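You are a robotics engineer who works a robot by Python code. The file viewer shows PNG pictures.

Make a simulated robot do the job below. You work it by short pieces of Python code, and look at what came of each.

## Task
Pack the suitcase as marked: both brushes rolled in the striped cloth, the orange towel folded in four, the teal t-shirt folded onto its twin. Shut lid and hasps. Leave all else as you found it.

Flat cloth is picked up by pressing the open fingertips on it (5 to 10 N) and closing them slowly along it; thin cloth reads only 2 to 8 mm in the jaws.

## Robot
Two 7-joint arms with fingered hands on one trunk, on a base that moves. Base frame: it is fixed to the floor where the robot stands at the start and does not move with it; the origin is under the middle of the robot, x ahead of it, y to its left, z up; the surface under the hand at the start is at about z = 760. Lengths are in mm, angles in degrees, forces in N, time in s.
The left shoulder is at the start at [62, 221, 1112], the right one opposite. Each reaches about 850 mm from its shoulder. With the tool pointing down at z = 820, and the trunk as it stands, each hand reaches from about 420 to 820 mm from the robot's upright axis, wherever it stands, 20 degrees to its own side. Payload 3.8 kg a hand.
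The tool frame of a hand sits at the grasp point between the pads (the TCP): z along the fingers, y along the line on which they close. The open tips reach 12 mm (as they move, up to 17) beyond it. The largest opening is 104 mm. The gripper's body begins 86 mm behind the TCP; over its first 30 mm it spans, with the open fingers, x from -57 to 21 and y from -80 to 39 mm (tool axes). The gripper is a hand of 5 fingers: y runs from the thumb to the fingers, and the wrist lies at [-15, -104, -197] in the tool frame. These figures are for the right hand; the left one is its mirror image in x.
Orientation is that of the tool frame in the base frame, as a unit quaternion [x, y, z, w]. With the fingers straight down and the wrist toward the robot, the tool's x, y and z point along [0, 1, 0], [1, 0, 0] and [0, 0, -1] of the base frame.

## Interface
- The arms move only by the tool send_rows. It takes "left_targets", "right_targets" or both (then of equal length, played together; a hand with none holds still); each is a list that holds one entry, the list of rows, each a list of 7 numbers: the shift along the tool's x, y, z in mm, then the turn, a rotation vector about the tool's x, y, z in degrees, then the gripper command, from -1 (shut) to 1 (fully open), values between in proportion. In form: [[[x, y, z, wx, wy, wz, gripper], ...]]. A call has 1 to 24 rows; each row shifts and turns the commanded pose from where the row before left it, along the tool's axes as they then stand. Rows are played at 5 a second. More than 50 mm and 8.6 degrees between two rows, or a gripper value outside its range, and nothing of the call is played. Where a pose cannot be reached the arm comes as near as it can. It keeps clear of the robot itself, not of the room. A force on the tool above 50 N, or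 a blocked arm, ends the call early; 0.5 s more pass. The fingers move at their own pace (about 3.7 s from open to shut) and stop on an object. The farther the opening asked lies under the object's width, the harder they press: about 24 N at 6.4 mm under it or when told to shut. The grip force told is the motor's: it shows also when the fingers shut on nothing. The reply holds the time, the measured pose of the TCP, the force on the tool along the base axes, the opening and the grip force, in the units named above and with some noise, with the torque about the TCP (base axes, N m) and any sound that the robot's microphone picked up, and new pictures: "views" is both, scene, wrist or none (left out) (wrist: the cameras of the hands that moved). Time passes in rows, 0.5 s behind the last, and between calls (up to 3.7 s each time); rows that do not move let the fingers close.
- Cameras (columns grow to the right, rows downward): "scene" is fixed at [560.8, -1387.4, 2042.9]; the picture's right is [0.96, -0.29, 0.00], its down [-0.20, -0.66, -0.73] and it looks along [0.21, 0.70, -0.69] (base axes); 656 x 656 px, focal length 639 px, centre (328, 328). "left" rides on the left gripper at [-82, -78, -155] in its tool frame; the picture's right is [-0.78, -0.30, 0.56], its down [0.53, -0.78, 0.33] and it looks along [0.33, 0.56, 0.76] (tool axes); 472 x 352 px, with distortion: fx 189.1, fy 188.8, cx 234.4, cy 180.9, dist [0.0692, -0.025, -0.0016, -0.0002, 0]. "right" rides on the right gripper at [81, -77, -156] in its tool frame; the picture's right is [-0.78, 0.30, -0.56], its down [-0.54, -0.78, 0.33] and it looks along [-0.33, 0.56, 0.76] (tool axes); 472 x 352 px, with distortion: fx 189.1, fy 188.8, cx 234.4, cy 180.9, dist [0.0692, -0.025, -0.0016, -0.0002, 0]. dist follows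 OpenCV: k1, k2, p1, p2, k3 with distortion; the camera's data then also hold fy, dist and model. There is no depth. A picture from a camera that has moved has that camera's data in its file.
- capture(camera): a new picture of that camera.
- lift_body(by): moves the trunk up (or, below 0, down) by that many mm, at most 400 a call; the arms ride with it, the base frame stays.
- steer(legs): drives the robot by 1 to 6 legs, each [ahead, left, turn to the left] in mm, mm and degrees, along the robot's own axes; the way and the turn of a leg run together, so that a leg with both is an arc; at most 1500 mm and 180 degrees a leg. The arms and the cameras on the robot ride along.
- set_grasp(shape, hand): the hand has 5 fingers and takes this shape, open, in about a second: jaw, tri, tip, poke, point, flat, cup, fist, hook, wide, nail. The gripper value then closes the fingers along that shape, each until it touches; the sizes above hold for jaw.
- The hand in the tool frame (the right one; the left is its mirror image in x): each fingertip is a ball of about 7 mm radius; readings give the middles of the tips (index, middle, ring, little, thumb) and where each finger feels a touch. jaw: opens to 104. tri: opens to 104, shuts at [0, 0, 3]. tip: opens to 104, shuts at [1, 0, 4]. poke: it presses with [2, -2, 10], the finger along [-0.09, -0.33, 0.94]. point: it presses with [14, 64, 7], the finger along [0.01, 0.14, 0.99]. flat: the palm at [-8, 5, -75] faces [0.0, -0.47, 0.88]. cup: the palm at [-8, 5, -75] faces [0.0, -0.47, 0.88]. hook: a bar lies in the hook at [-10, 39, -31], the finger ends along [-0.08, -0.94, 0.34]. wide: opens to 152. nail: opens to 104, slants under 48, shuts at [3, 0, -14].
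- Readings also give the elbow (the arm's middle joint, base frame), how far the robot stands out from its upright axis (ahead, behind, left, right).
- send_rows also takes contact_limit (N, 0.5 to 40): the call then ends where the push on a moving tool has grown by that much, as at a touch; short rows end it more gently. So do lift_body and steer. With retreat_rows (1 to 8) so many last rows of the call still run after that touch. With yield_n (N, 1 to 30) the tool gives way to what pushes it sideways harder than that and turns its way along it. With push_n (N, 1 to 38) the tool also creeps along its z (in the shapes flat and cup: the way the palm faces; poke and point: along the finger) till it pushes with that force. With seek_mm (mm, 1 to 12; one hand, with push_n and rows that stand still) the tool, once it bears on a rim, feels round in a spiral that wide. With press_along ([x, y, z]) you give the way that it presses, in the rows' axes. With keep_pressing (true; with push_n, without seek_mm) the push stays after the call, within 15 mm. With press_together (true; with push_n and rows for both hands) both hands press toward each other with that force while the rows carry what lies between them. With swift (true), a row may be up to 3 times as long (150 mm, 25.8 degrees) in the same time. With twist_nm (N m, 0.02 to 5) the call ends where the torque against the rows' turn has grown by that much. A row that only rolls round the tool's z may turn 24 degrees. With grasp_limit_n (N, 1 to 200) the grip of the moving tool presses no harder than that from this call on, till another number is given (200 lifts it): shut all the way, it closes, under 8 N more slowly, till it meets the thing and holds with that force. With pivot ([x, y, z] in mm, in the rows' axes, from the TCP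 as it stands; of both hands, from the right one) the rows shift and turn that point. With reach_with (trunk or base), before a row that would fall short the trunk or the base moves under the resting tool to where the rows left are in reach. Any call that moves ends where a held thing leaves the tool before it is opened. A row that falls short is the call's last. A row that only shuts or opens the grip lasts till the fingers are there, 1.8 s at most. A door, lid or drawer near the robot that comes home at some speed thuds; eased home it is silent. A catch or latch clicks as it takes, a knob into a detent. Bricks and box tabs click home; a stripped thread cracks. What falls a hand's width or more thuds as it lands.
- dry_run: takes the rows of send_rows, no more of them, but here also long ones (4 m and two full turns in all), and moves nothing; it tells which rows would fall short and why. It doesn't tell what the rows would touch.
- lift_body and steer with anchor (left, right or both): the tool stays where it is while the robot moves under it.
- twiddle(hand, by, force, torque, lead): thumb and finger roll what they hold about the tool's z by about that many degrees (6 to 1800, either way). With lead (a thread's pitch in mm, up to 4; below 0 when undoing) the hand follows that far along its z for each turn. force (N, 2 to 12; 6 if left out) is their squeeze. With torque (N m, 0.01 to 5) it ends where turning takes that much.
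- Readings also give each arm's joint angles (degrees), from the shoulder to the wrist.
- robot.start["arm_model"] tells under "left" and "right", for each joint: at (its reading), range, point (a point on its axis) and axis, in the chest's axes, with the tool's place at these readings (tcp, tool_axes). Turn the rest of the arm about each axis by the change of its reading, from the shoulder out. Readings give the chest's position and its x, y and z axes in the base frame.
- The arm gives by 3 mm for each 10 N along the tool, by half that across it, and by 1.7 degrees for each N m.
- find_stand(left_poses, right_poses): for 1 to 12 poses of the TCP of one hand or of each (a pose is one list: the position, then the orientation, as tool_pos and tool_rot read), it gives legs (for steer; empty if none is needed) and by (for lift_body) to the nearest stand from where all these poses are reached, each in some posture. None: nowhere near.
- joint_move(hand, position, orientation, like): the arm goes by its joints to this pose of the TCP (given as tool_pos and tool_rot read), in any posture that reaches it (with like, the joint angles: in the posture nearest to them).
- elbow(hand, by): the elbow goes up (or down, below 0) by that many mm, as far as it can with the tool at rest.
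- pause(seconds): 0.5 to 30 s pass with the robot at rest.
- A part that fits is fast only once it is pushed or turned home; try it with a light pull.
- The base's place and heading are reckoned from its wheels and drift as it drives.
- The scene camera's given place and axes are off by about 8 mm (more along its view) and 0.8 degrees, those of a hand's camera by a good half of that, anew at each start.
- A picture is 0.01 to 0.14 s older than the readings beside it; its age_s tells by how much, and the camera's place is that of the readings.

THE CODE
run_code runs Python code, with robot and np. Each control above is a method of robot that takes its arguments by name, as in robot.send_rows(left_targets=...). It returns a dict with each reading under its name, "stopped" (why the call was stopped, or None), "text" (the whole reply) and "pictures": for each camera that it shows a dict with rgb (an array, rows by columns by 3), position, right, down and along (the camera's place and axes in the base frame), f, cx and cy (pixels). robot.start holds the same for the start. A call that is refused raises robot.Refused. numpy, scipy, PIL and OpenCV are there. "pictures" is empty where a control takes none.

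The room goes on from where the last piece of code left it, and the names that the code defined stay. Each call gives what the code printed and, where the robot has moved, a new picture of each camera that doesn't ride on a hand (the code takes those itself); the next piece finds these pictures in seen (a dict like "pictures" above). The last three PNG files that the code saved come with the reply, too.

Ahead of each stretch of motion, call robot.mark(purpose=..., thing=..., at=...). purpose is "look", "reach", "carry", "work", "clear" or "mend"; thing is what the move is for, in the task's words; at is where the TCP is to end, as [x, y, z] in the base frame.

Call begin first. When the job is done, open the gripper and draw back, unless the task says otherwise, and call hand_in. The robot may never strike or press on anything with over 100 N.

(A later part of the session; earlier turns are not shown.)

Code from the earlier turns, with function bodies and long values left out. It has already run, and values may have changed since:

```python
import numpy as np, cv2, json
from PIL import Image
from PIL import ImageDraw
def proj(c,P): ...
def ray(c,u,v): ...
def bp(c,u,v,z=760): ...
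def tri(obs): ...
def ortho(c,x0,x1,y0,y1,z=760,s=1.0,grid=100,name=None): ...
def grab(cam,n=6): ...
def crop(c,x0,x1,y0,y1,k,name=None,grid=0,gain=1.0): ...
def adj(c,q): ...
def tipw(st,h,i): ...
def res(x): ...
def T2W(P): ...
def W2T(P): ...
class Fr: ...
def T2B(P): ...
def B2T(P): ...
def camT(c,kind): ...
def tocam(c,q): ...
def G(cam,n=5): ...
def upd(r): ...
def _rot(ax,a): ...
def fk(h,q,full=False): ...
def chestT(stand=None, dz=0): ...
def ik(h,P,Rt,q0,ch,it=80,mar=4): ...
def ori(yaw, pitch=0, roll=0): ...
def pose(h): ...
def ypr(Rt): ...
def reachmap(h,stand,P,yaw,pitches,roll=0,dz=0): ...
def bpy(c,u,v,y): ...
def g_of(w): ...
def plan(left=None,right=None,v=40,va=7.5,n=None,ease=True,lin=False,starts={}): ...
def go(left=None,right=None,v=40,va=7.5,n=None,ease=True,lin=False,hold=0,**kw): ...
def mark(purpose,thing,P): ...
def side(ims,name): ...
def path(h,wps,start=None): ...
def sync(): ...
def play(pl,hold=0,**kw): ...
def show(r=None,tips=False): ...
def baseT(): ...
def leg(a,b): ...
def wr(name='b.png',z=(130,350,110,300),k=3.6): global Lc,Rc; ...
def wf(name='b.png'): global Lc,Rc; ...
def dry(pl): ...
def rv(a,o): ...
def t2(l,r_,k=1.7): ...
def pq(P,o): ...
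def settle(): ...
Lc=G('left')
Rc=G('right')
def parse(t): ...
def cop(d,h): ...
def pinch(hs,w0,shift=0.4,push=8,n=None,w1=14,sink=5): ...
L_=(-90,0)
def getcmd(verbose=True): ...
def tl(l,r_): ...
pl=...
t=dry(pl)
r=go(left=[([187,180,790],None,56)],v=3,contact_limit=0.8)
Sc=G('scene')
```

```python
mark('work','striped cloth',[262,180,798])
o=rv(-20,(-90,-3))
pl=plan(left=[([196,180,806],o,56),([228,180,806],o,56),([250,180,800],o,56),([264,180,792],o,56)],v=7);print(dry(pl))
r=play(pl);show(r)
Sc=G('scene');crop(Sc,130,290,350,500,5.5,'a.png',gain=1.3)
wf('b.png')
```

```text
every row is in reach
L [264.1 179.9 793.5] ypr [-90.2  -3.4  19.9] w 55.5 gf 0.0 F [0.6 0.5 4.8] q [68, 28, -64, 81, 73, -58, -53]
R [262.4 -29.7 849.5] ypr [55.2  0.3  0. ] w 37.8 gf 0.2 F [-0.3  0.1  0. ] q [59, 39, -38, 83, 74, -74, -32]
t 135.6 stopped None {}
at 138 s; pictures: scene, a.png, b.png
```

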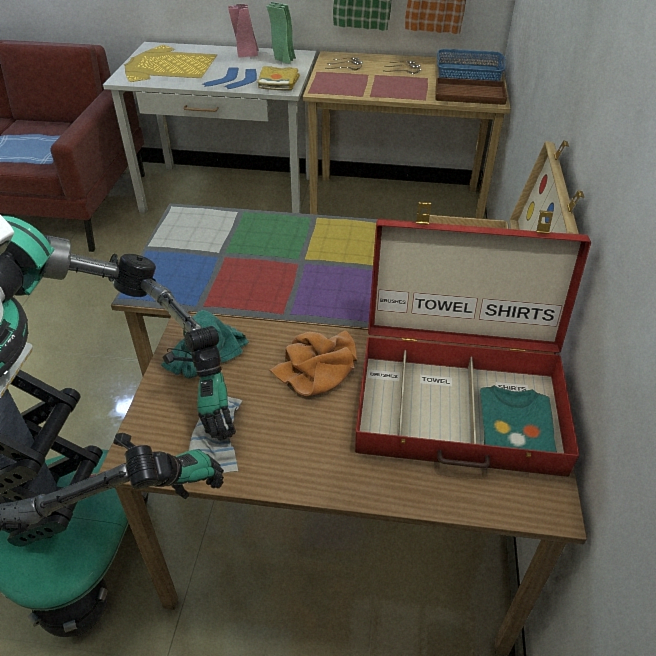

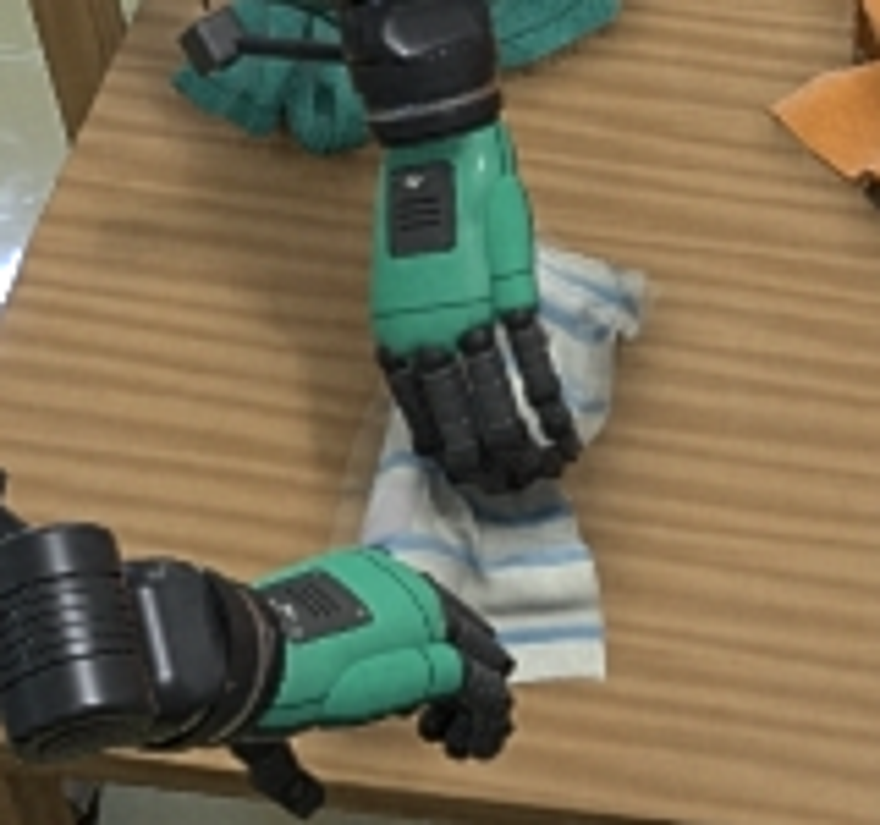

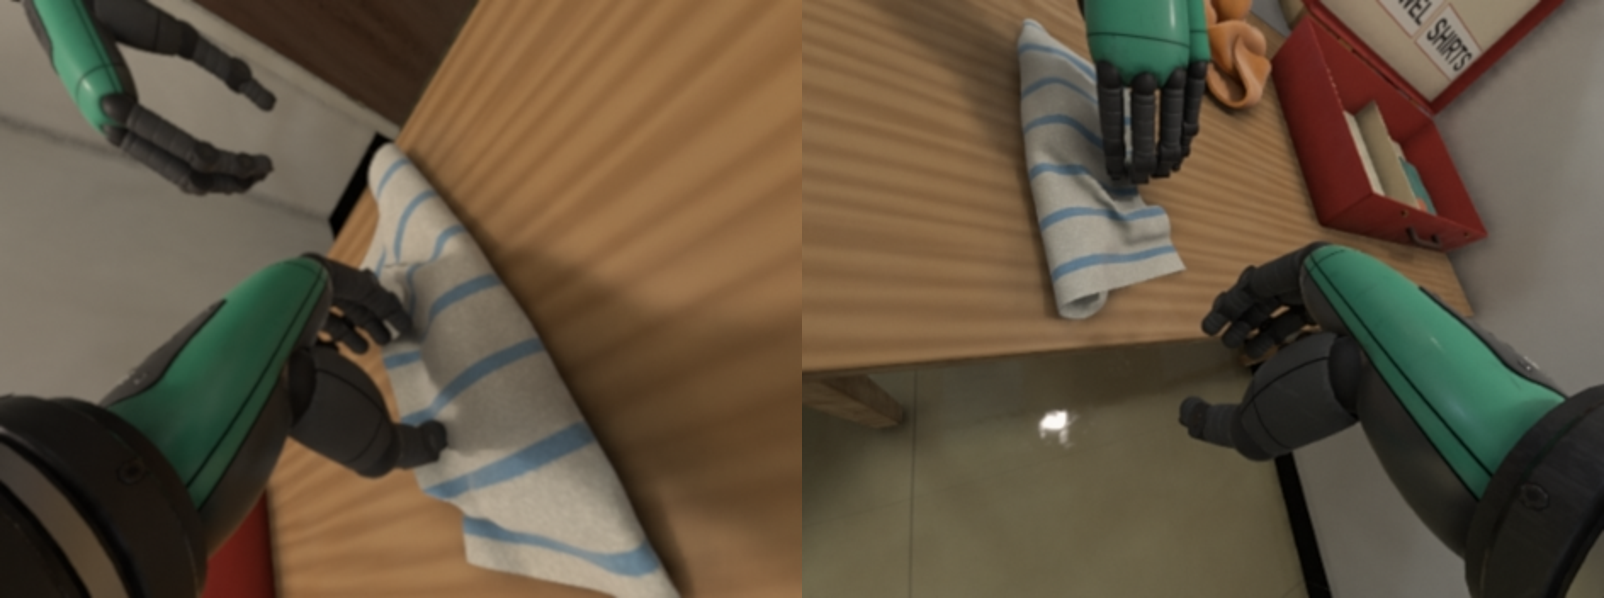

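```python
mark('clear','striped cloth',[235,190,860])
pl=plan(left=[([266,180,815],o,56),([250,188,850],(-55,5),80),([235,190,862],(-10,10),96)],v=22,va=7);print(dry(pl))
r=play(pl);settle();show(r)
Sc=G('scene');crop(Sc,130,290,350,500,5.5,'a.png',gain=1.3)
wf('b.png')
side([ortho(Lc,140,340,0,330,z=780,s=2.6,grid=20),ortho(Rc,140,340,0,330,z=780,s=2.6,grid=20),ortho(Sc,140,340,0,330,z=780,s=2.6,grid=20)],'c.png')
```

```text
every row is in reach
L [235.8 190.3 862. ] ypr [-9.9 10.5 -0.1] w 96.1 gf 0.1 F [-0.3 -0.   0.1] q [62, 30, -59, 108, 22, -78, 54]
R [262.7 -29.6 849.3] ypr [55.2  0.2 -0. ] w 37.8 gf 0.1 F [-0.3  0.1 -0.2] q [59, 39, -38, 83, 74, -74, -32]
t 141.3 stopped None {}
at 141 s; pictures: scene, a.png, b.png, c.png
```

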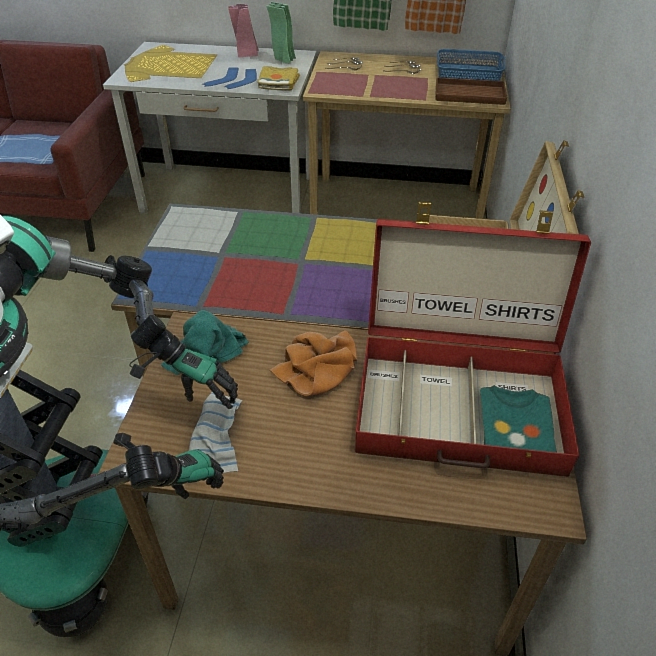

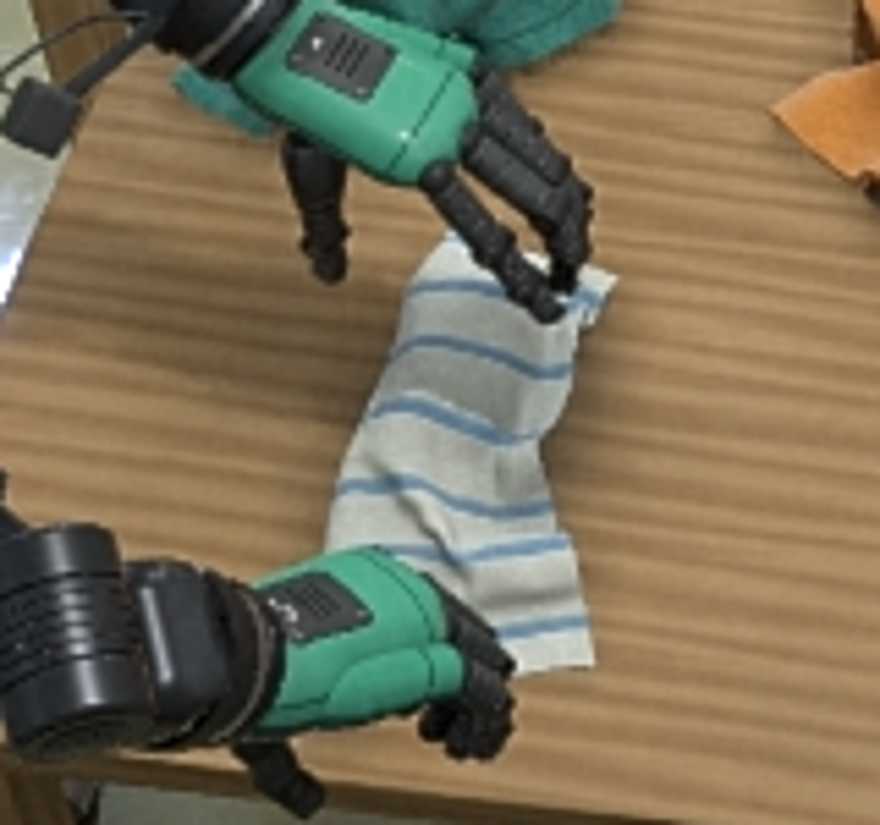

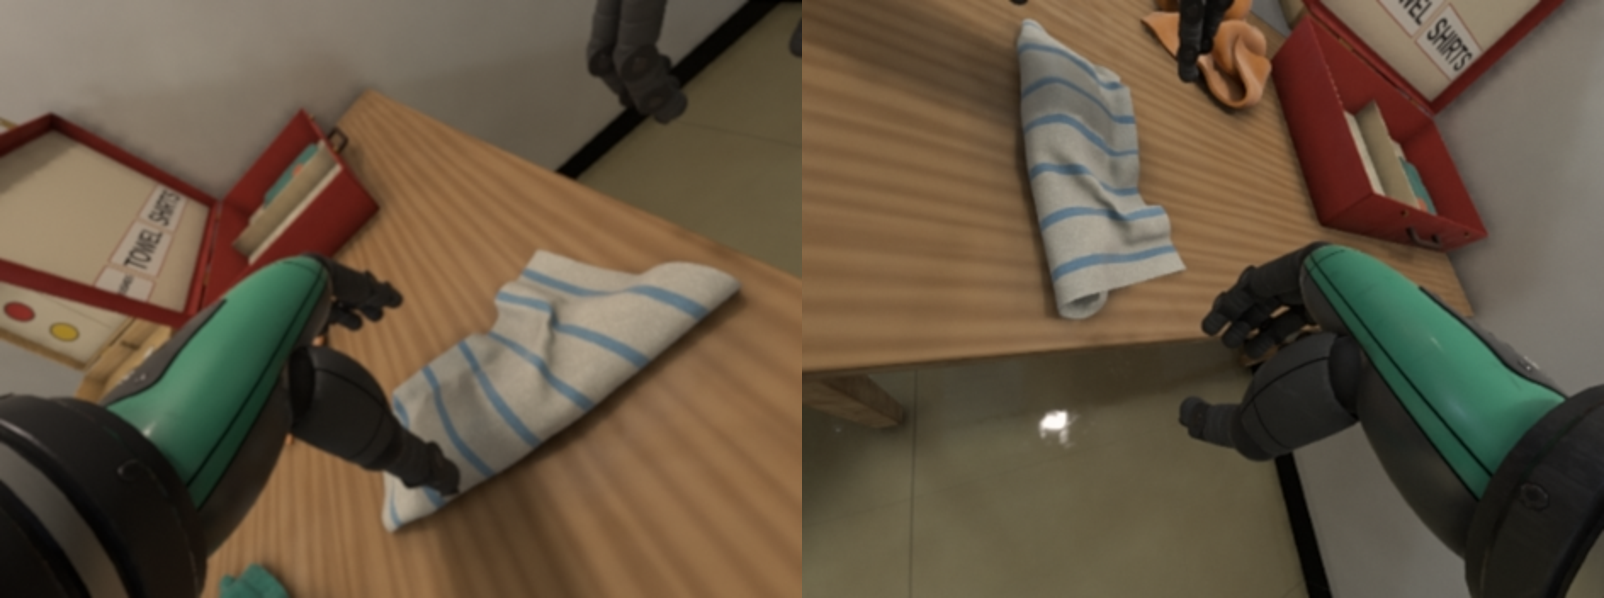

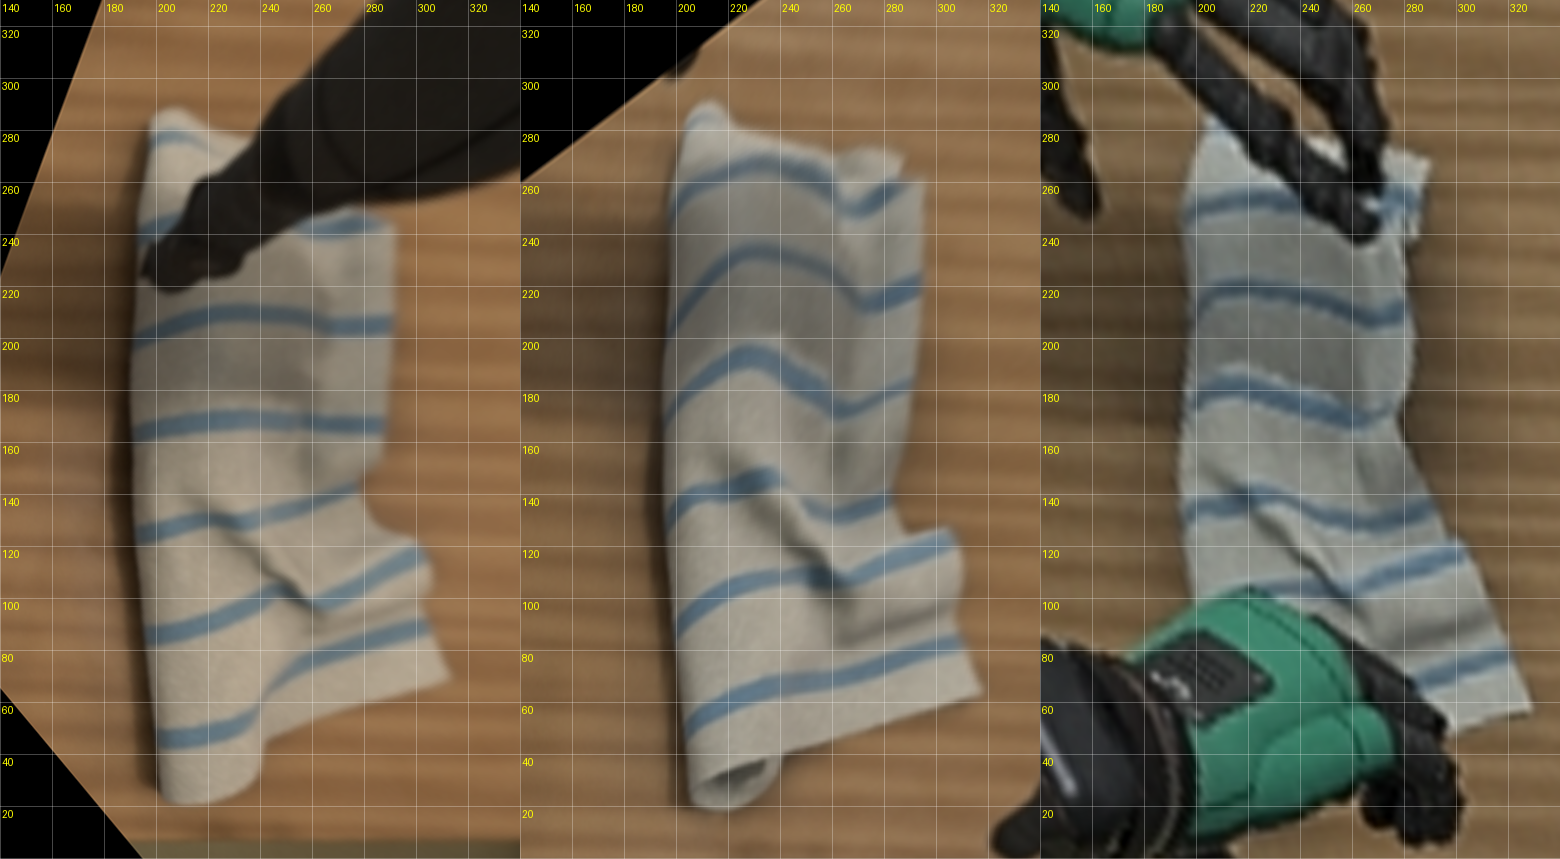

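```python
def handcam(h,P,Rt):
    c0=Lc if h=='left' else Rc;P0,R0_=CAMPOSE[h];c=dict(c0);D=Rt*R0_.inv()
    c['position']=np.asarray(P)+D.apply(c0['position']-P0)
    for k in('right','down','along'):c[k]=D.apply(c0[k])
    return c
CAMPOSE={h:pose(h) for h in('left','right')}
c=handcam('left',[88.5,247.1,785.8],ori(-90))
print('cabinet corner',bp(c,549/1.7,76/1.7,0),bp(c,495/1.7,40/1.7,0),'door',bp(c,470/1.7,75/1.7,0))
c=handcam('left',[210.6,248,817.6],ori(-89.9,-0.2,-32.2))
print(bp(c,640/1.7,150/1.7,0),bp(c,770/1.7,112/1.7,0))
mark('reach','rolled brushes',[230,192,782])
pl=plan(left=[([215,330,920],(-10,5),90),([200,400,940],(-10,0),80)],right=[([245,90,860],(25,3),70),([230,192,835],(0,6),80)],v=30);t=dry(pl);print(t)
r=play(pl,hold=1);settle();show(r)
wf('b.png');Sc=G('scene')
side([ortho(Rc,140,340,0,330,z=780,s=2.6,grid=20),ortho(Sc,140,340,0,330,z=780,s=2.6,grid=20)],'c.png')
def profile(c,h,x=0,s=3,name=None):
    P,Rt=pose(h);ys=np.arange(-130,110,1/s);zs=np.arange(-170,50,1/s);Y,Z=np.meshgrid(ys,zs)
    W=P+Rt.apply(np.stack([np.full_like(Y,x),Y,Z],-1).reshape(-1,3)).reshape(*Y.shape,3)
    uv=np.nan_to_num(proj(c,W),nan=-100).astype(np.float32);im=Image.fromarray(np.clip(cv2.remap(c['rgb'],uv[...,0],uv[...,1],cv2.INTER_CUBIC)*1.4,0,255).astype(np.uint8));d=ImageDraw.Draw(im,'RGBA')
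    for y in range(-120,110,20): d.line([((y+130)*s,0),((y+130)*s,im.size[1])],fill=(255,255,255,70));d.text(((y+130)*s+2,2),str(y),fill=(255,255,0))
    for z in range(-160,50,20): d.line([(0,(z+170)*s),(im.size[0],(z+170)*s)],fill=(255,255,255,70));d.text((2,(z+170)*s+2),str(z),fill=(255,255,0))
    if name: im.save(name)
    return im
side([profile(Sc,'right'),profile(Sc,'left')],'a.png')
```

```text
cabinet corner [-457.8 -842.9    0. ] [ -446.4 -1254.8     0. ] door [ -291.3 -1190.5     0. ]
[-1339.5  -856.8     0. ] [-2150.5  -894.3     0. ]
every row is in reach
L [199.8 400.4 939.2] ypr [-10.1   0.1   0.2] w 82.2 gf 0.0 F [-0.1 -0.   0.1] q [60, 63, -40, 117, 59, -78, 33]
R [230.5 192.  834.6] ypr [-0.1  6.2  0.1] w 79.0 gf 0.0 F [-0.2  0.2 -0.3] q [56, 11, -57, 96, 8, -88, 56]
t 143.8 stopped None {}
at 144 s; pictures: scene, b.png, c.png, a.png
```

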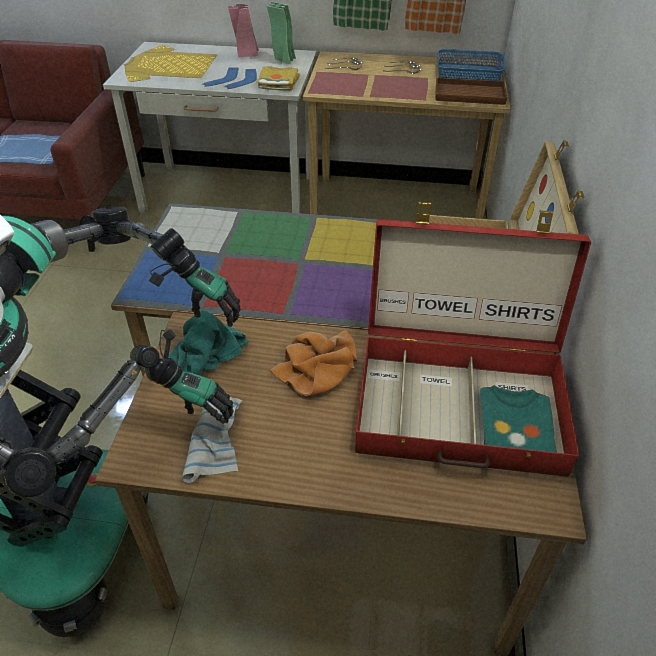

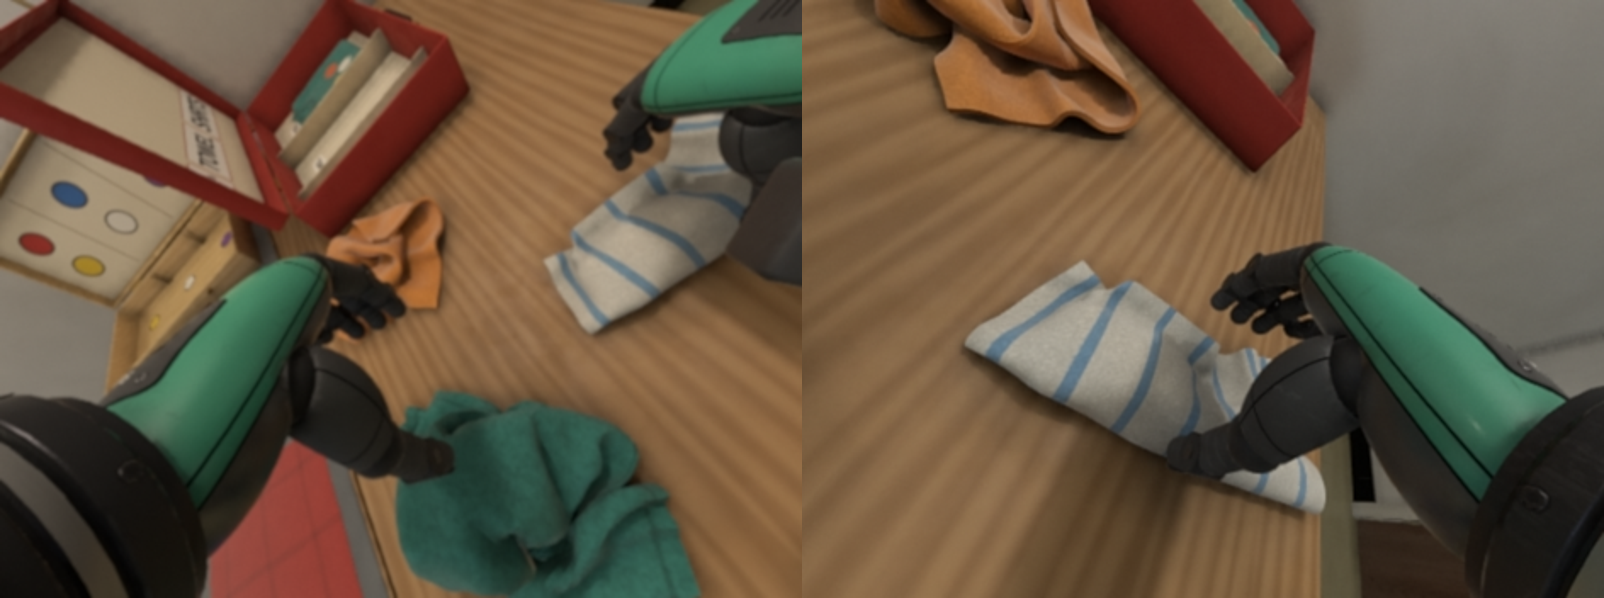

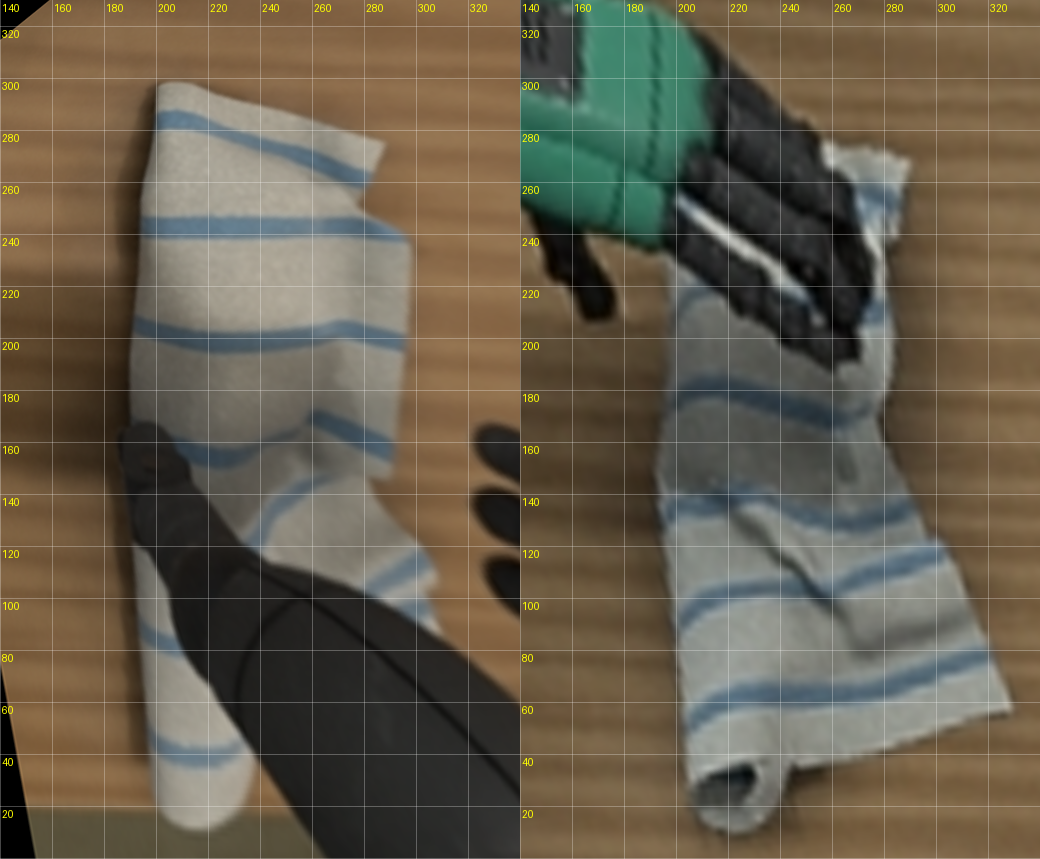

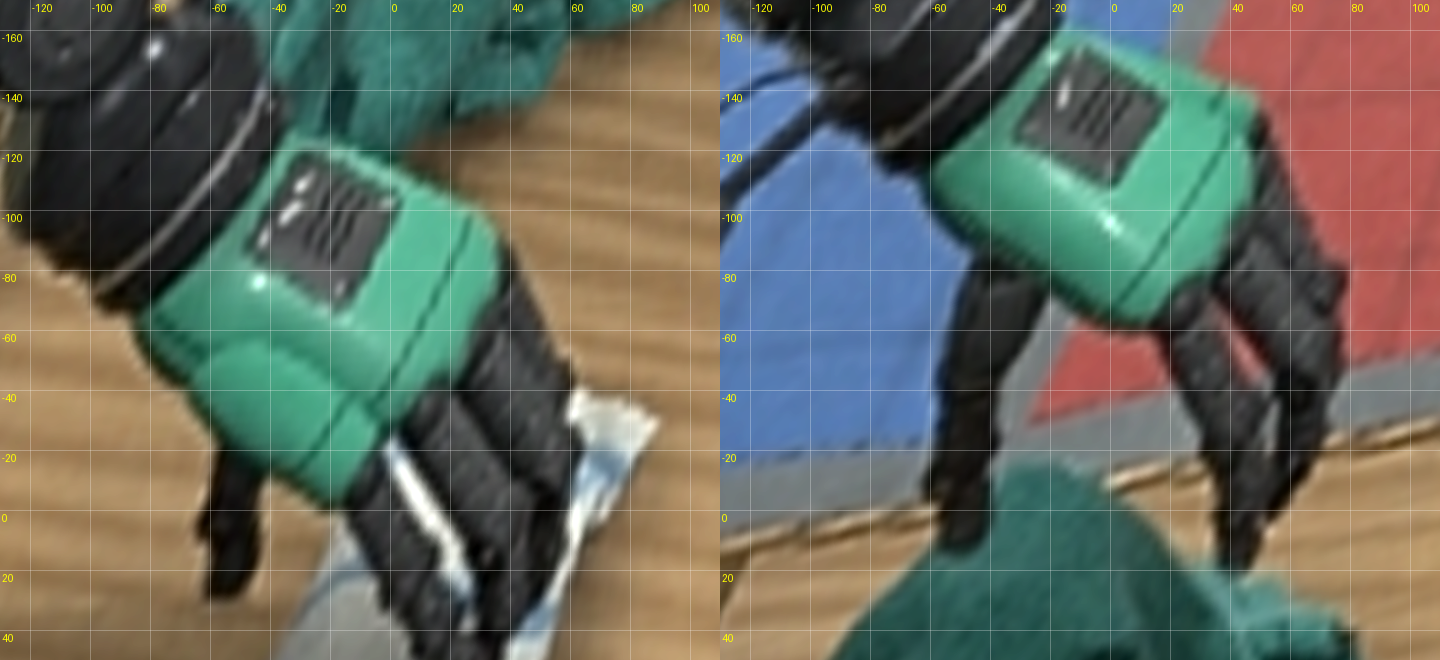

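```python
mark('reach','rolled brushes',[231,194,779])
r=go(right=[([231,194,792],(0,3),80)],v=15)
r=go(right=[([231,194,778.5],(0,2),80)],v=4,contact_limit=4);show(r)
r=go(right=[(None,None,20)],n=8,ease=False,hold=4,grasp_limit_n=15);show(r,True)
wf('b.png');Sc=G('scene');crop(Sc,130,290,350,500,5.5,'a.png',gain=1.3)
```

```text
L [199.7 400.4 938.9] ypr [-10.1   0.1   0.2] w 82.2 gf 0.1 F [-0.  -0.1  0.1] q [60, 63, -40, 117, 59, -78, 33]
R [231.4 194.3 779. ] ypr [0.1 1.8 0.1] w 79.0 gf 0.1 F [ 0.2 -0.2  2.5] q [54, 9, -57, 88, 9, -83, 56]
t 146.5 stopped None {'right_touch': [None, None, None, None, [2.8, -54.3, 11.7]]}
L [199.5 400.3 939.1] ypr [-10.1   0.1   0.2] w 82.2 gf 0.1 F [-0.1 -0.2 -0.1] q [60, 63, -40, 117, 59, -78, 33]
   tips [[-6.0, 46.9, 4.3], [11.4, 47.9, 3.7], [26.3, 47.9, -0.3], [43.2, 48.1, -14.6], [-0.1, -48.6, 3.7]]
R [231.4 193.9 779.1] ypr [0.1 2.1 0.1] w 22.3 gf 10.6 F [-0.7  0.   2.7] q [54, 9, -57, 89, 9, -83, 56]
   tips [[6.2, 17.3, 2.6], [-10.7, 14.4, 2.0], [-26.7, 14.8, 1.1], [-43.0, 17.8, -9.9], [1.7, -15.5, 2.2]]
t 150.1 stopped None {'left_mean force': [-0.19, -0.16, -0.04], 'right_mean force': [-0.41, 0.29, 3.14], 'right_touch': [None, None, None, None, [2.7, -16.2, -10.1]]}
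at 152 s; pictures: scene, b.png, a.png
```

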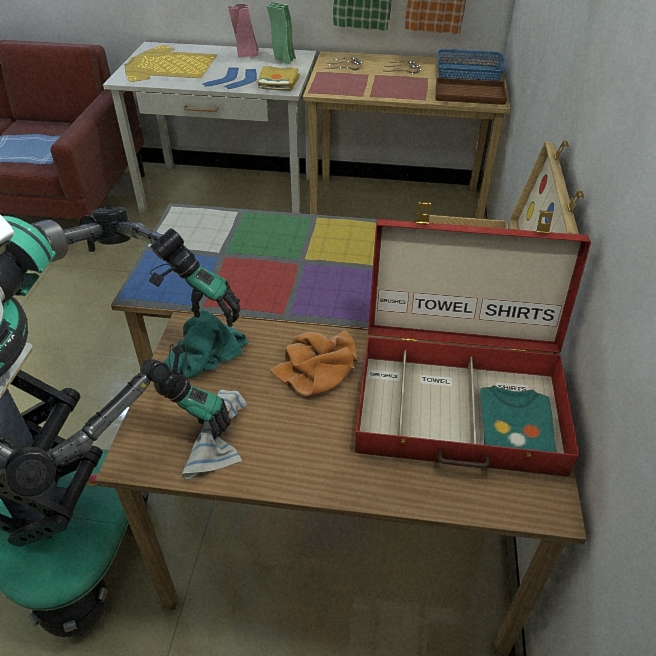

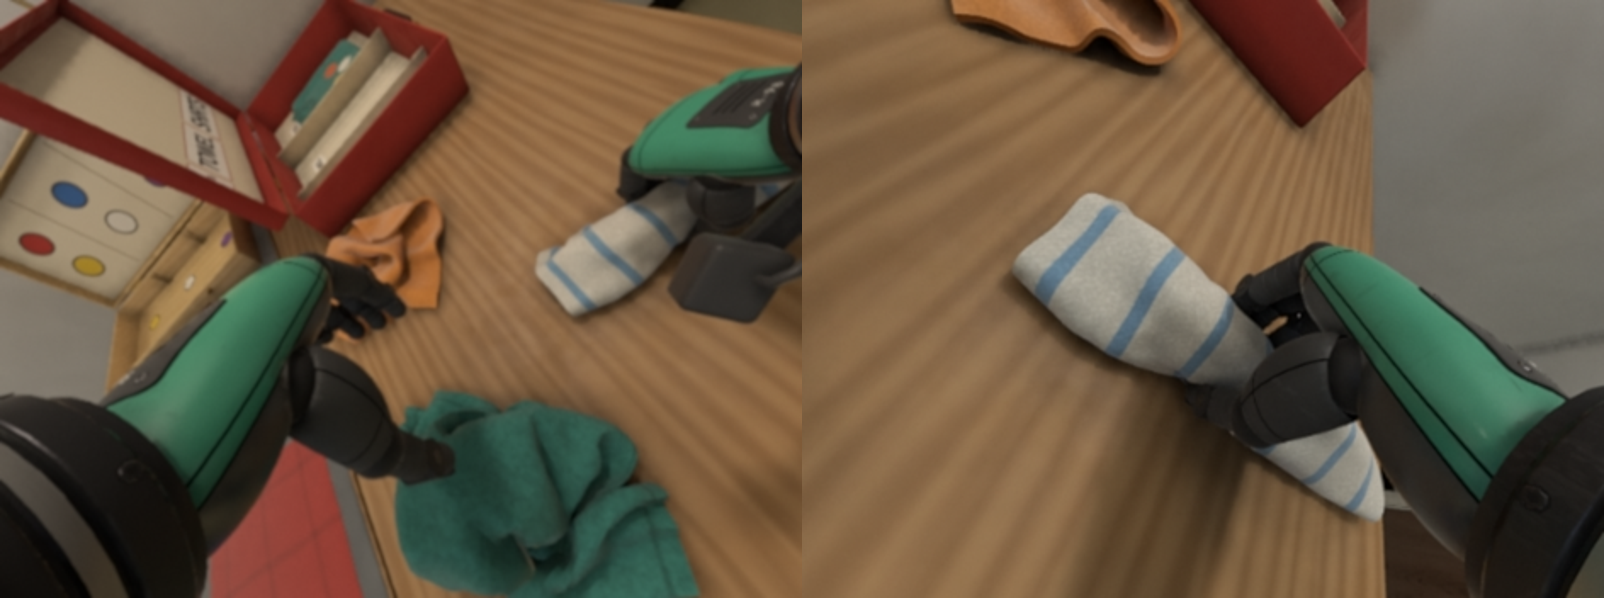

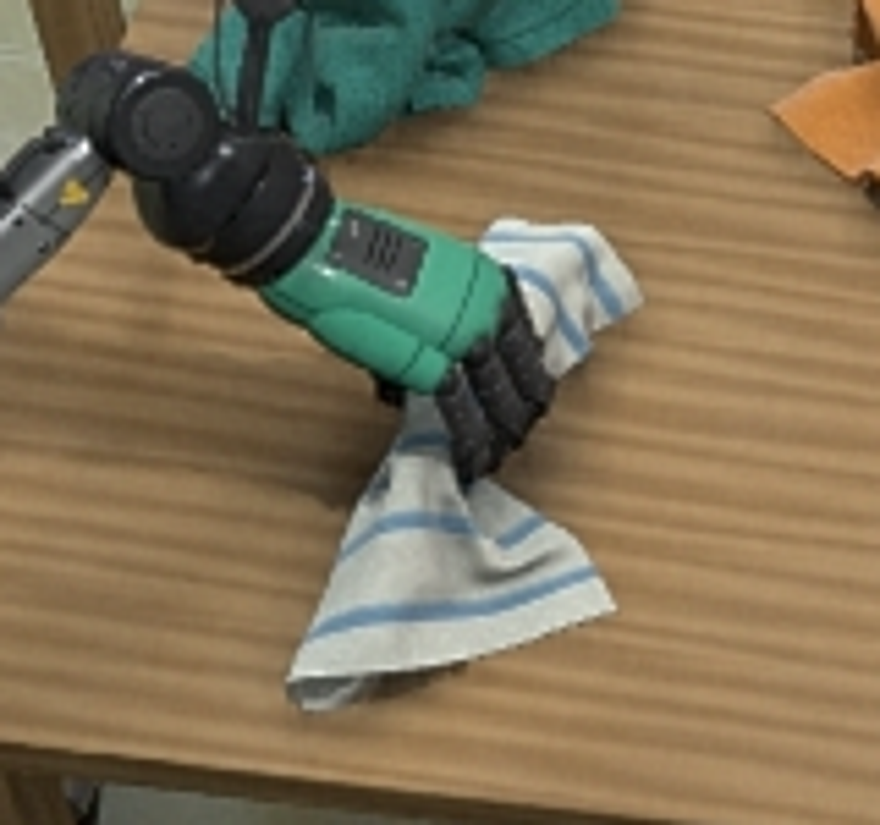

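```python
side([crop(Lc,300,472,70,200,4.6,gain=1.5),crop(Rc,110,360,100,320,3.2,gain=1.5)],'a.png')
side([ortho(Lc,140,340,0,330,z=780,s=2.6,grid=20),ortho(Rc,140,340,0,330,z=780,s=2.6,grid=20),ortho(Sc,140,340,0,330,z=780,s=2.6,grid=20)],'c.png')
crop(Sc,170,260,430,490,12,'b.png',gain=1.5)
```

```text
at 152 s; pictures: a.png, c.png, b.png
```

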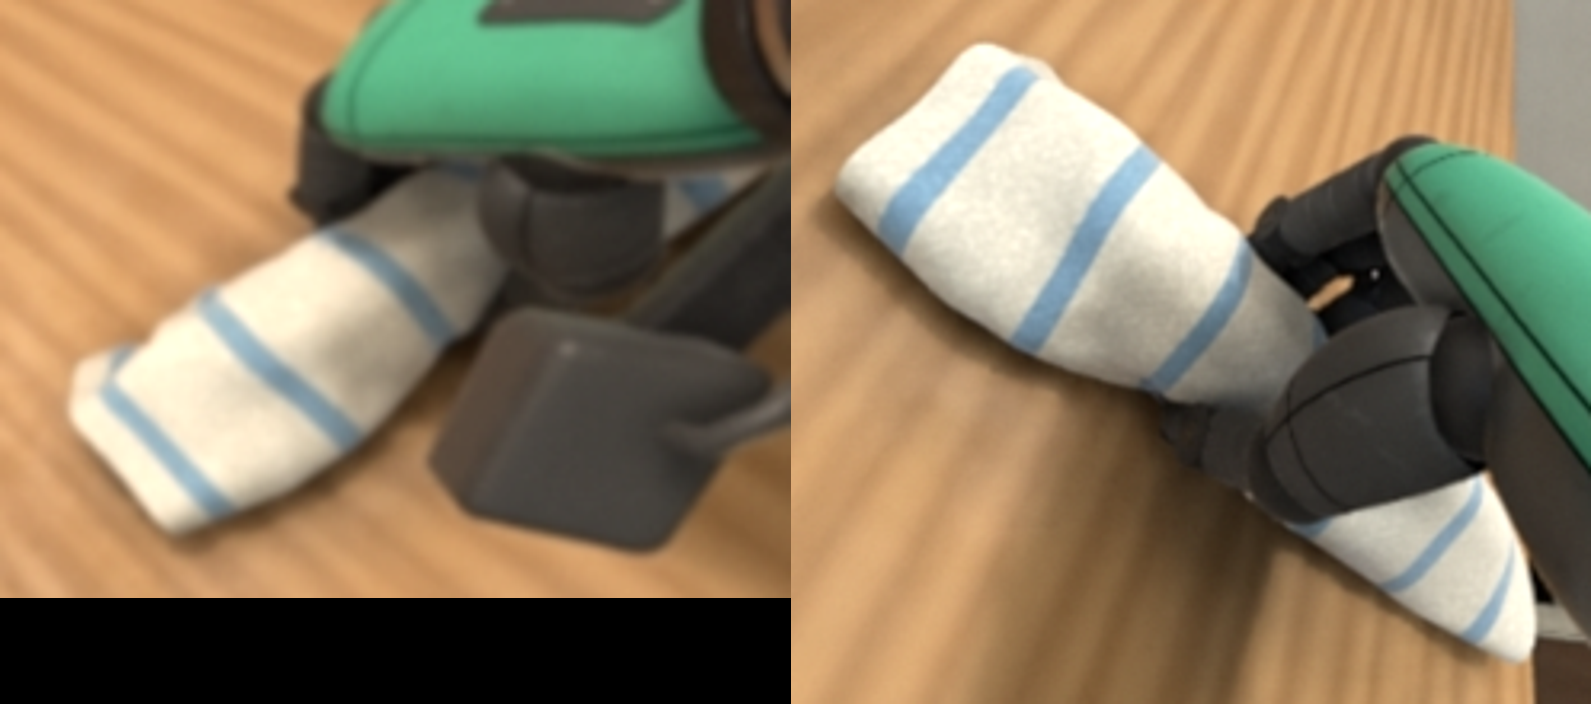

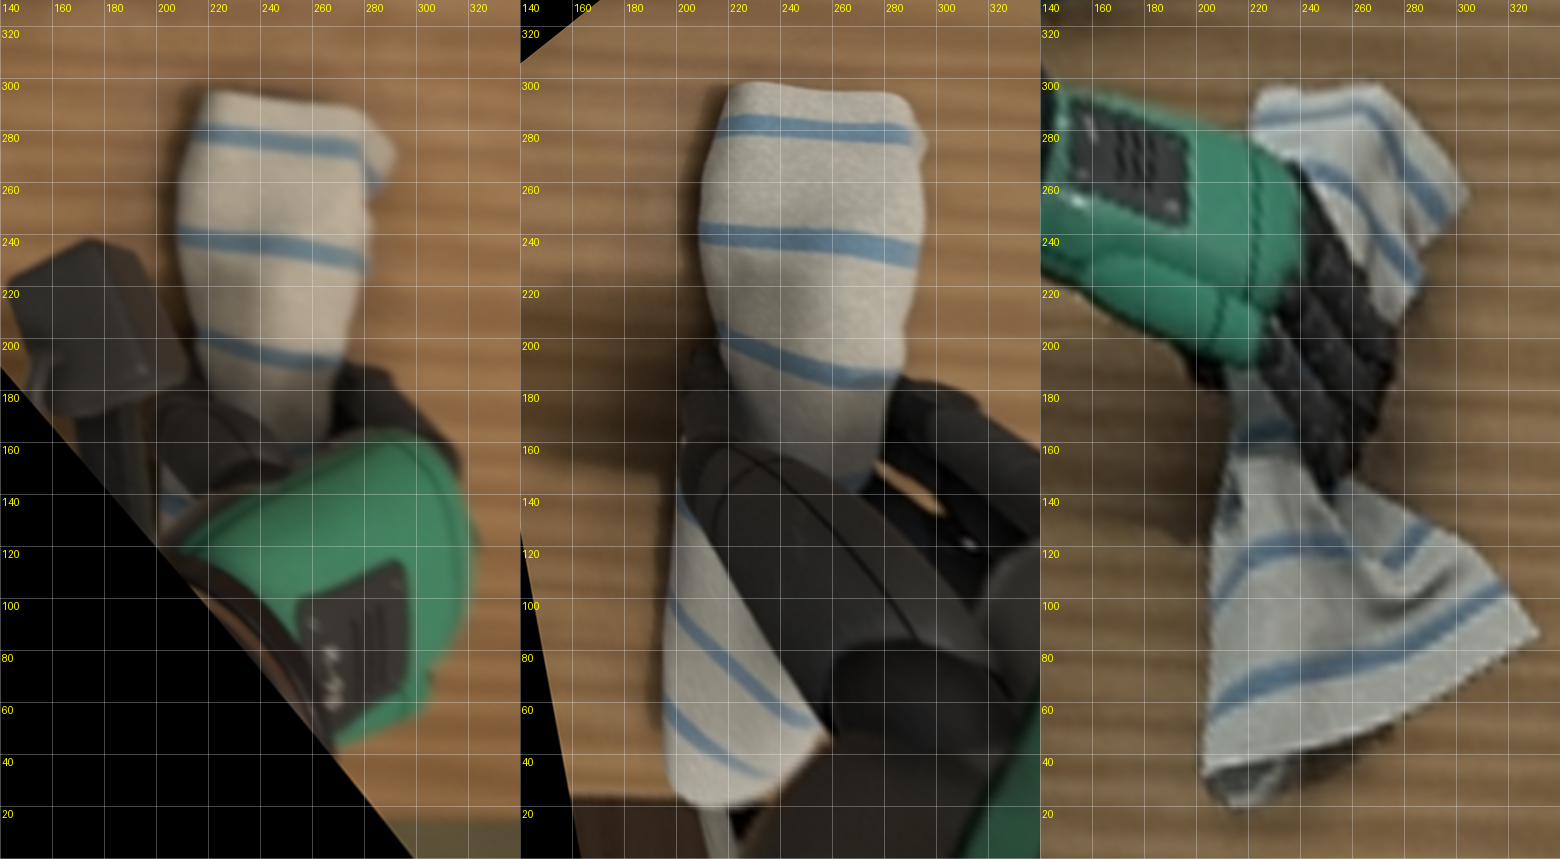

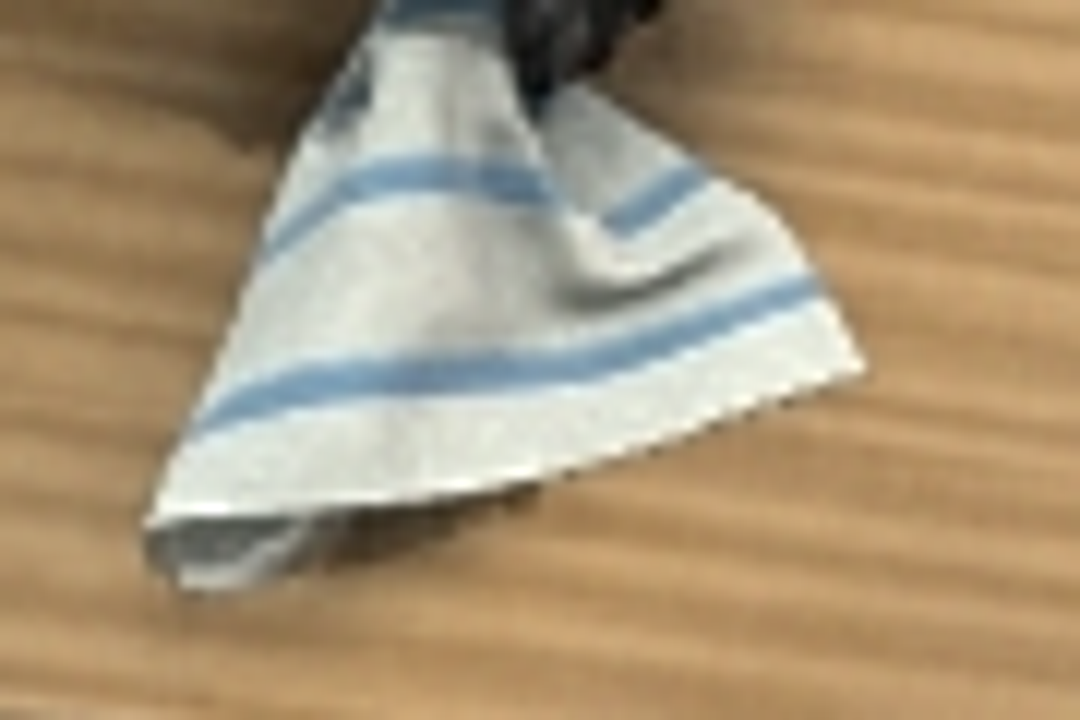

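```python
getcmd(False)
mark('carry','rolled brushes',[231,194,860])
r=go(right=[([231,194,815],None,20)],v=7,hold=2);show(r,True)
wf('b.png');Sc=G('scene');crop(Sc,130,290,350,500,5.5,'a.png',gain=1.3)
```

```text
L [199.8 400.3 938.9] ypr [-10.1   0.1   0.2] w 82.2 gf 0.0 F [-0.1 -0.3 -0.1] q [60, 63, -40, 117, 59, -78, 33]
   tips [[-6.0, 46.9, 4.3], [11.4, 47.9, 3.7], [26.3, 47.9, -0.3], [43.2, 48.1, -14.6], [-0.1, -48.6, 3.7]]
R [231.9 194.  814.8] ypr [-0.   2.  -0.1] w 13.9 gf 0.9 F [-0.3  0.3 -0.3] q [57, 9, -56, 91, 11, -87, 55]
   tips [[5.1, 15.8, 5.6], [-11.4, 14.4, 3.9], [-26.8, 9.2, -0.4], [-42.8, 14.9, -11.9], [-0.2, -15.9, 2.7]]
t 153.8 stopped None {'left_mean force': [-0.22, -0.15, -0.05], 'right_mean force': [-0.13, 0.33, -0.45]}
at 154 s; pictures: scene, b.png, a.png
```

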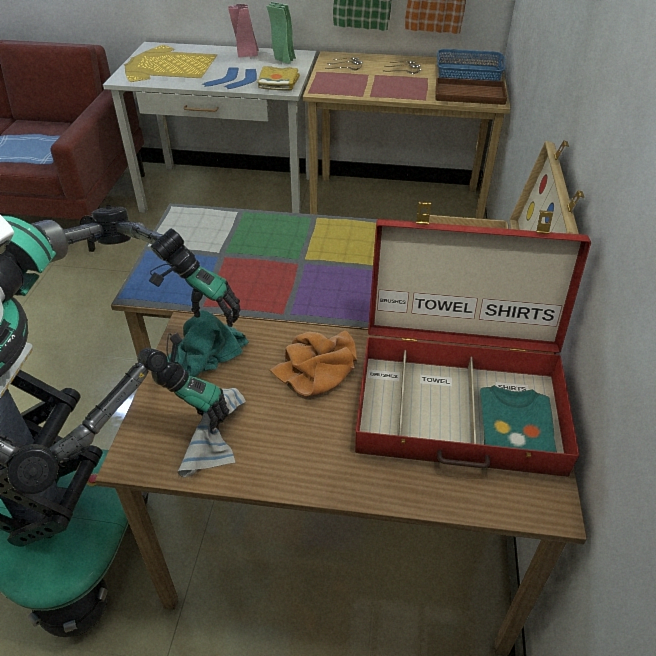

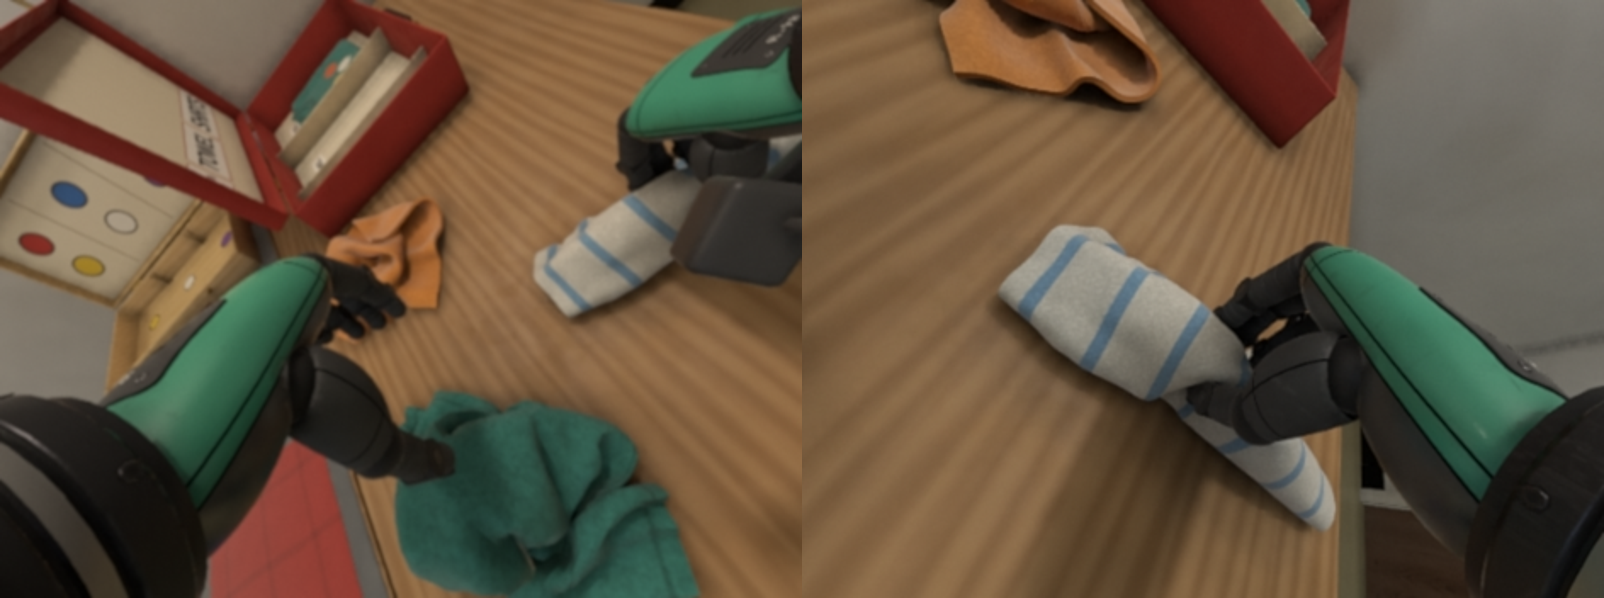

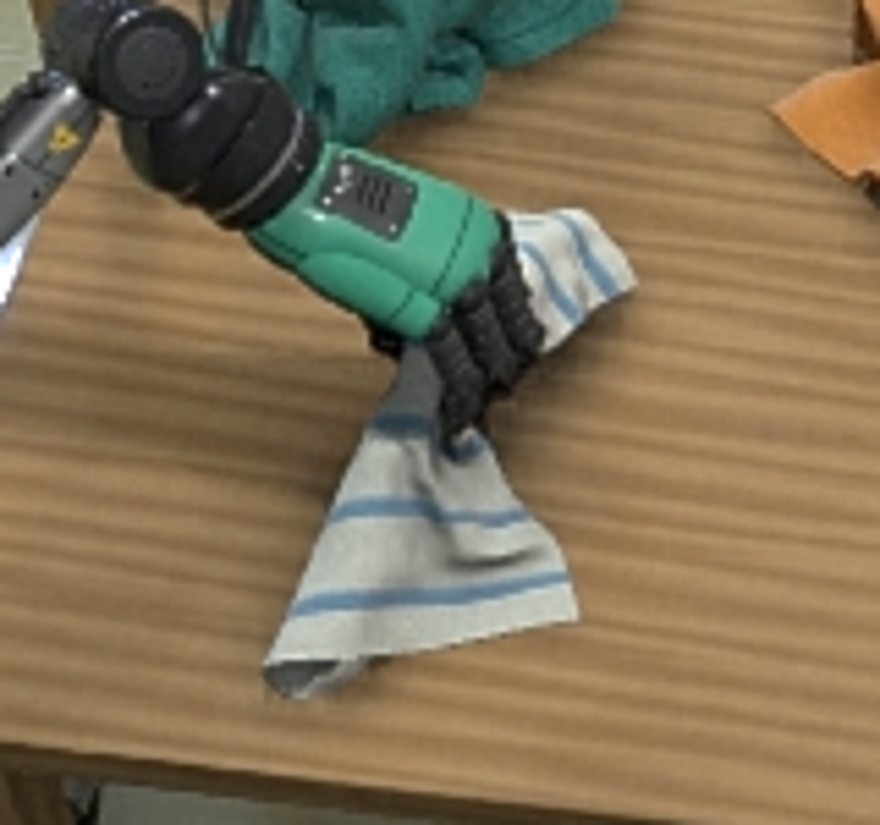

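```python
def samp(c,W):
    uv=np.nan_to_num(proj(c,W),nan=-100).astype(np.float32);return cv2.remap(c['rgb'],uv[...,0],uv[...,1],cv2.INTER_LINEAR).astype(float)
def blue(c,z,x0=180,x1=320,y0=0,y1=320,s=2):
    im=np.array(ortho(c,x0,x1,y0,y1,z=z,s=s,grid=0)).astype(float);return np.clip((im[...,2]-im[...,0])/(im.sum(-1)+30)*1500+40,0,255)
ims=[]
for z in(770,780,790,800,810):
    a=np.stack([blue(Sc,z),blue(Rc,z),blue(Lc,z)],-1).astype(np.uint8);im=Image.fromarray(a);d=ImageDraw.Draw(im);d.text((5,5),str(z))
    for y in range(0,320,40):d.text((0,(320-y)*2),str(y))
    for x in range(200,320,40):d.text(((x-180)*2,620),'|'+str(x))
    ims.append(im)
side(ims,'a.png')
side([crop(Lc,300,420,80,200,6,gain=1.4),crop(Rc,105,265,120,260,5.2,gain=1.4)],'b.png')
crop(Sc,205,260,380,425,16,'c.png',gain=1.4)
```

```text
at 154 s; pictures: a.png, b.png, c.png
```

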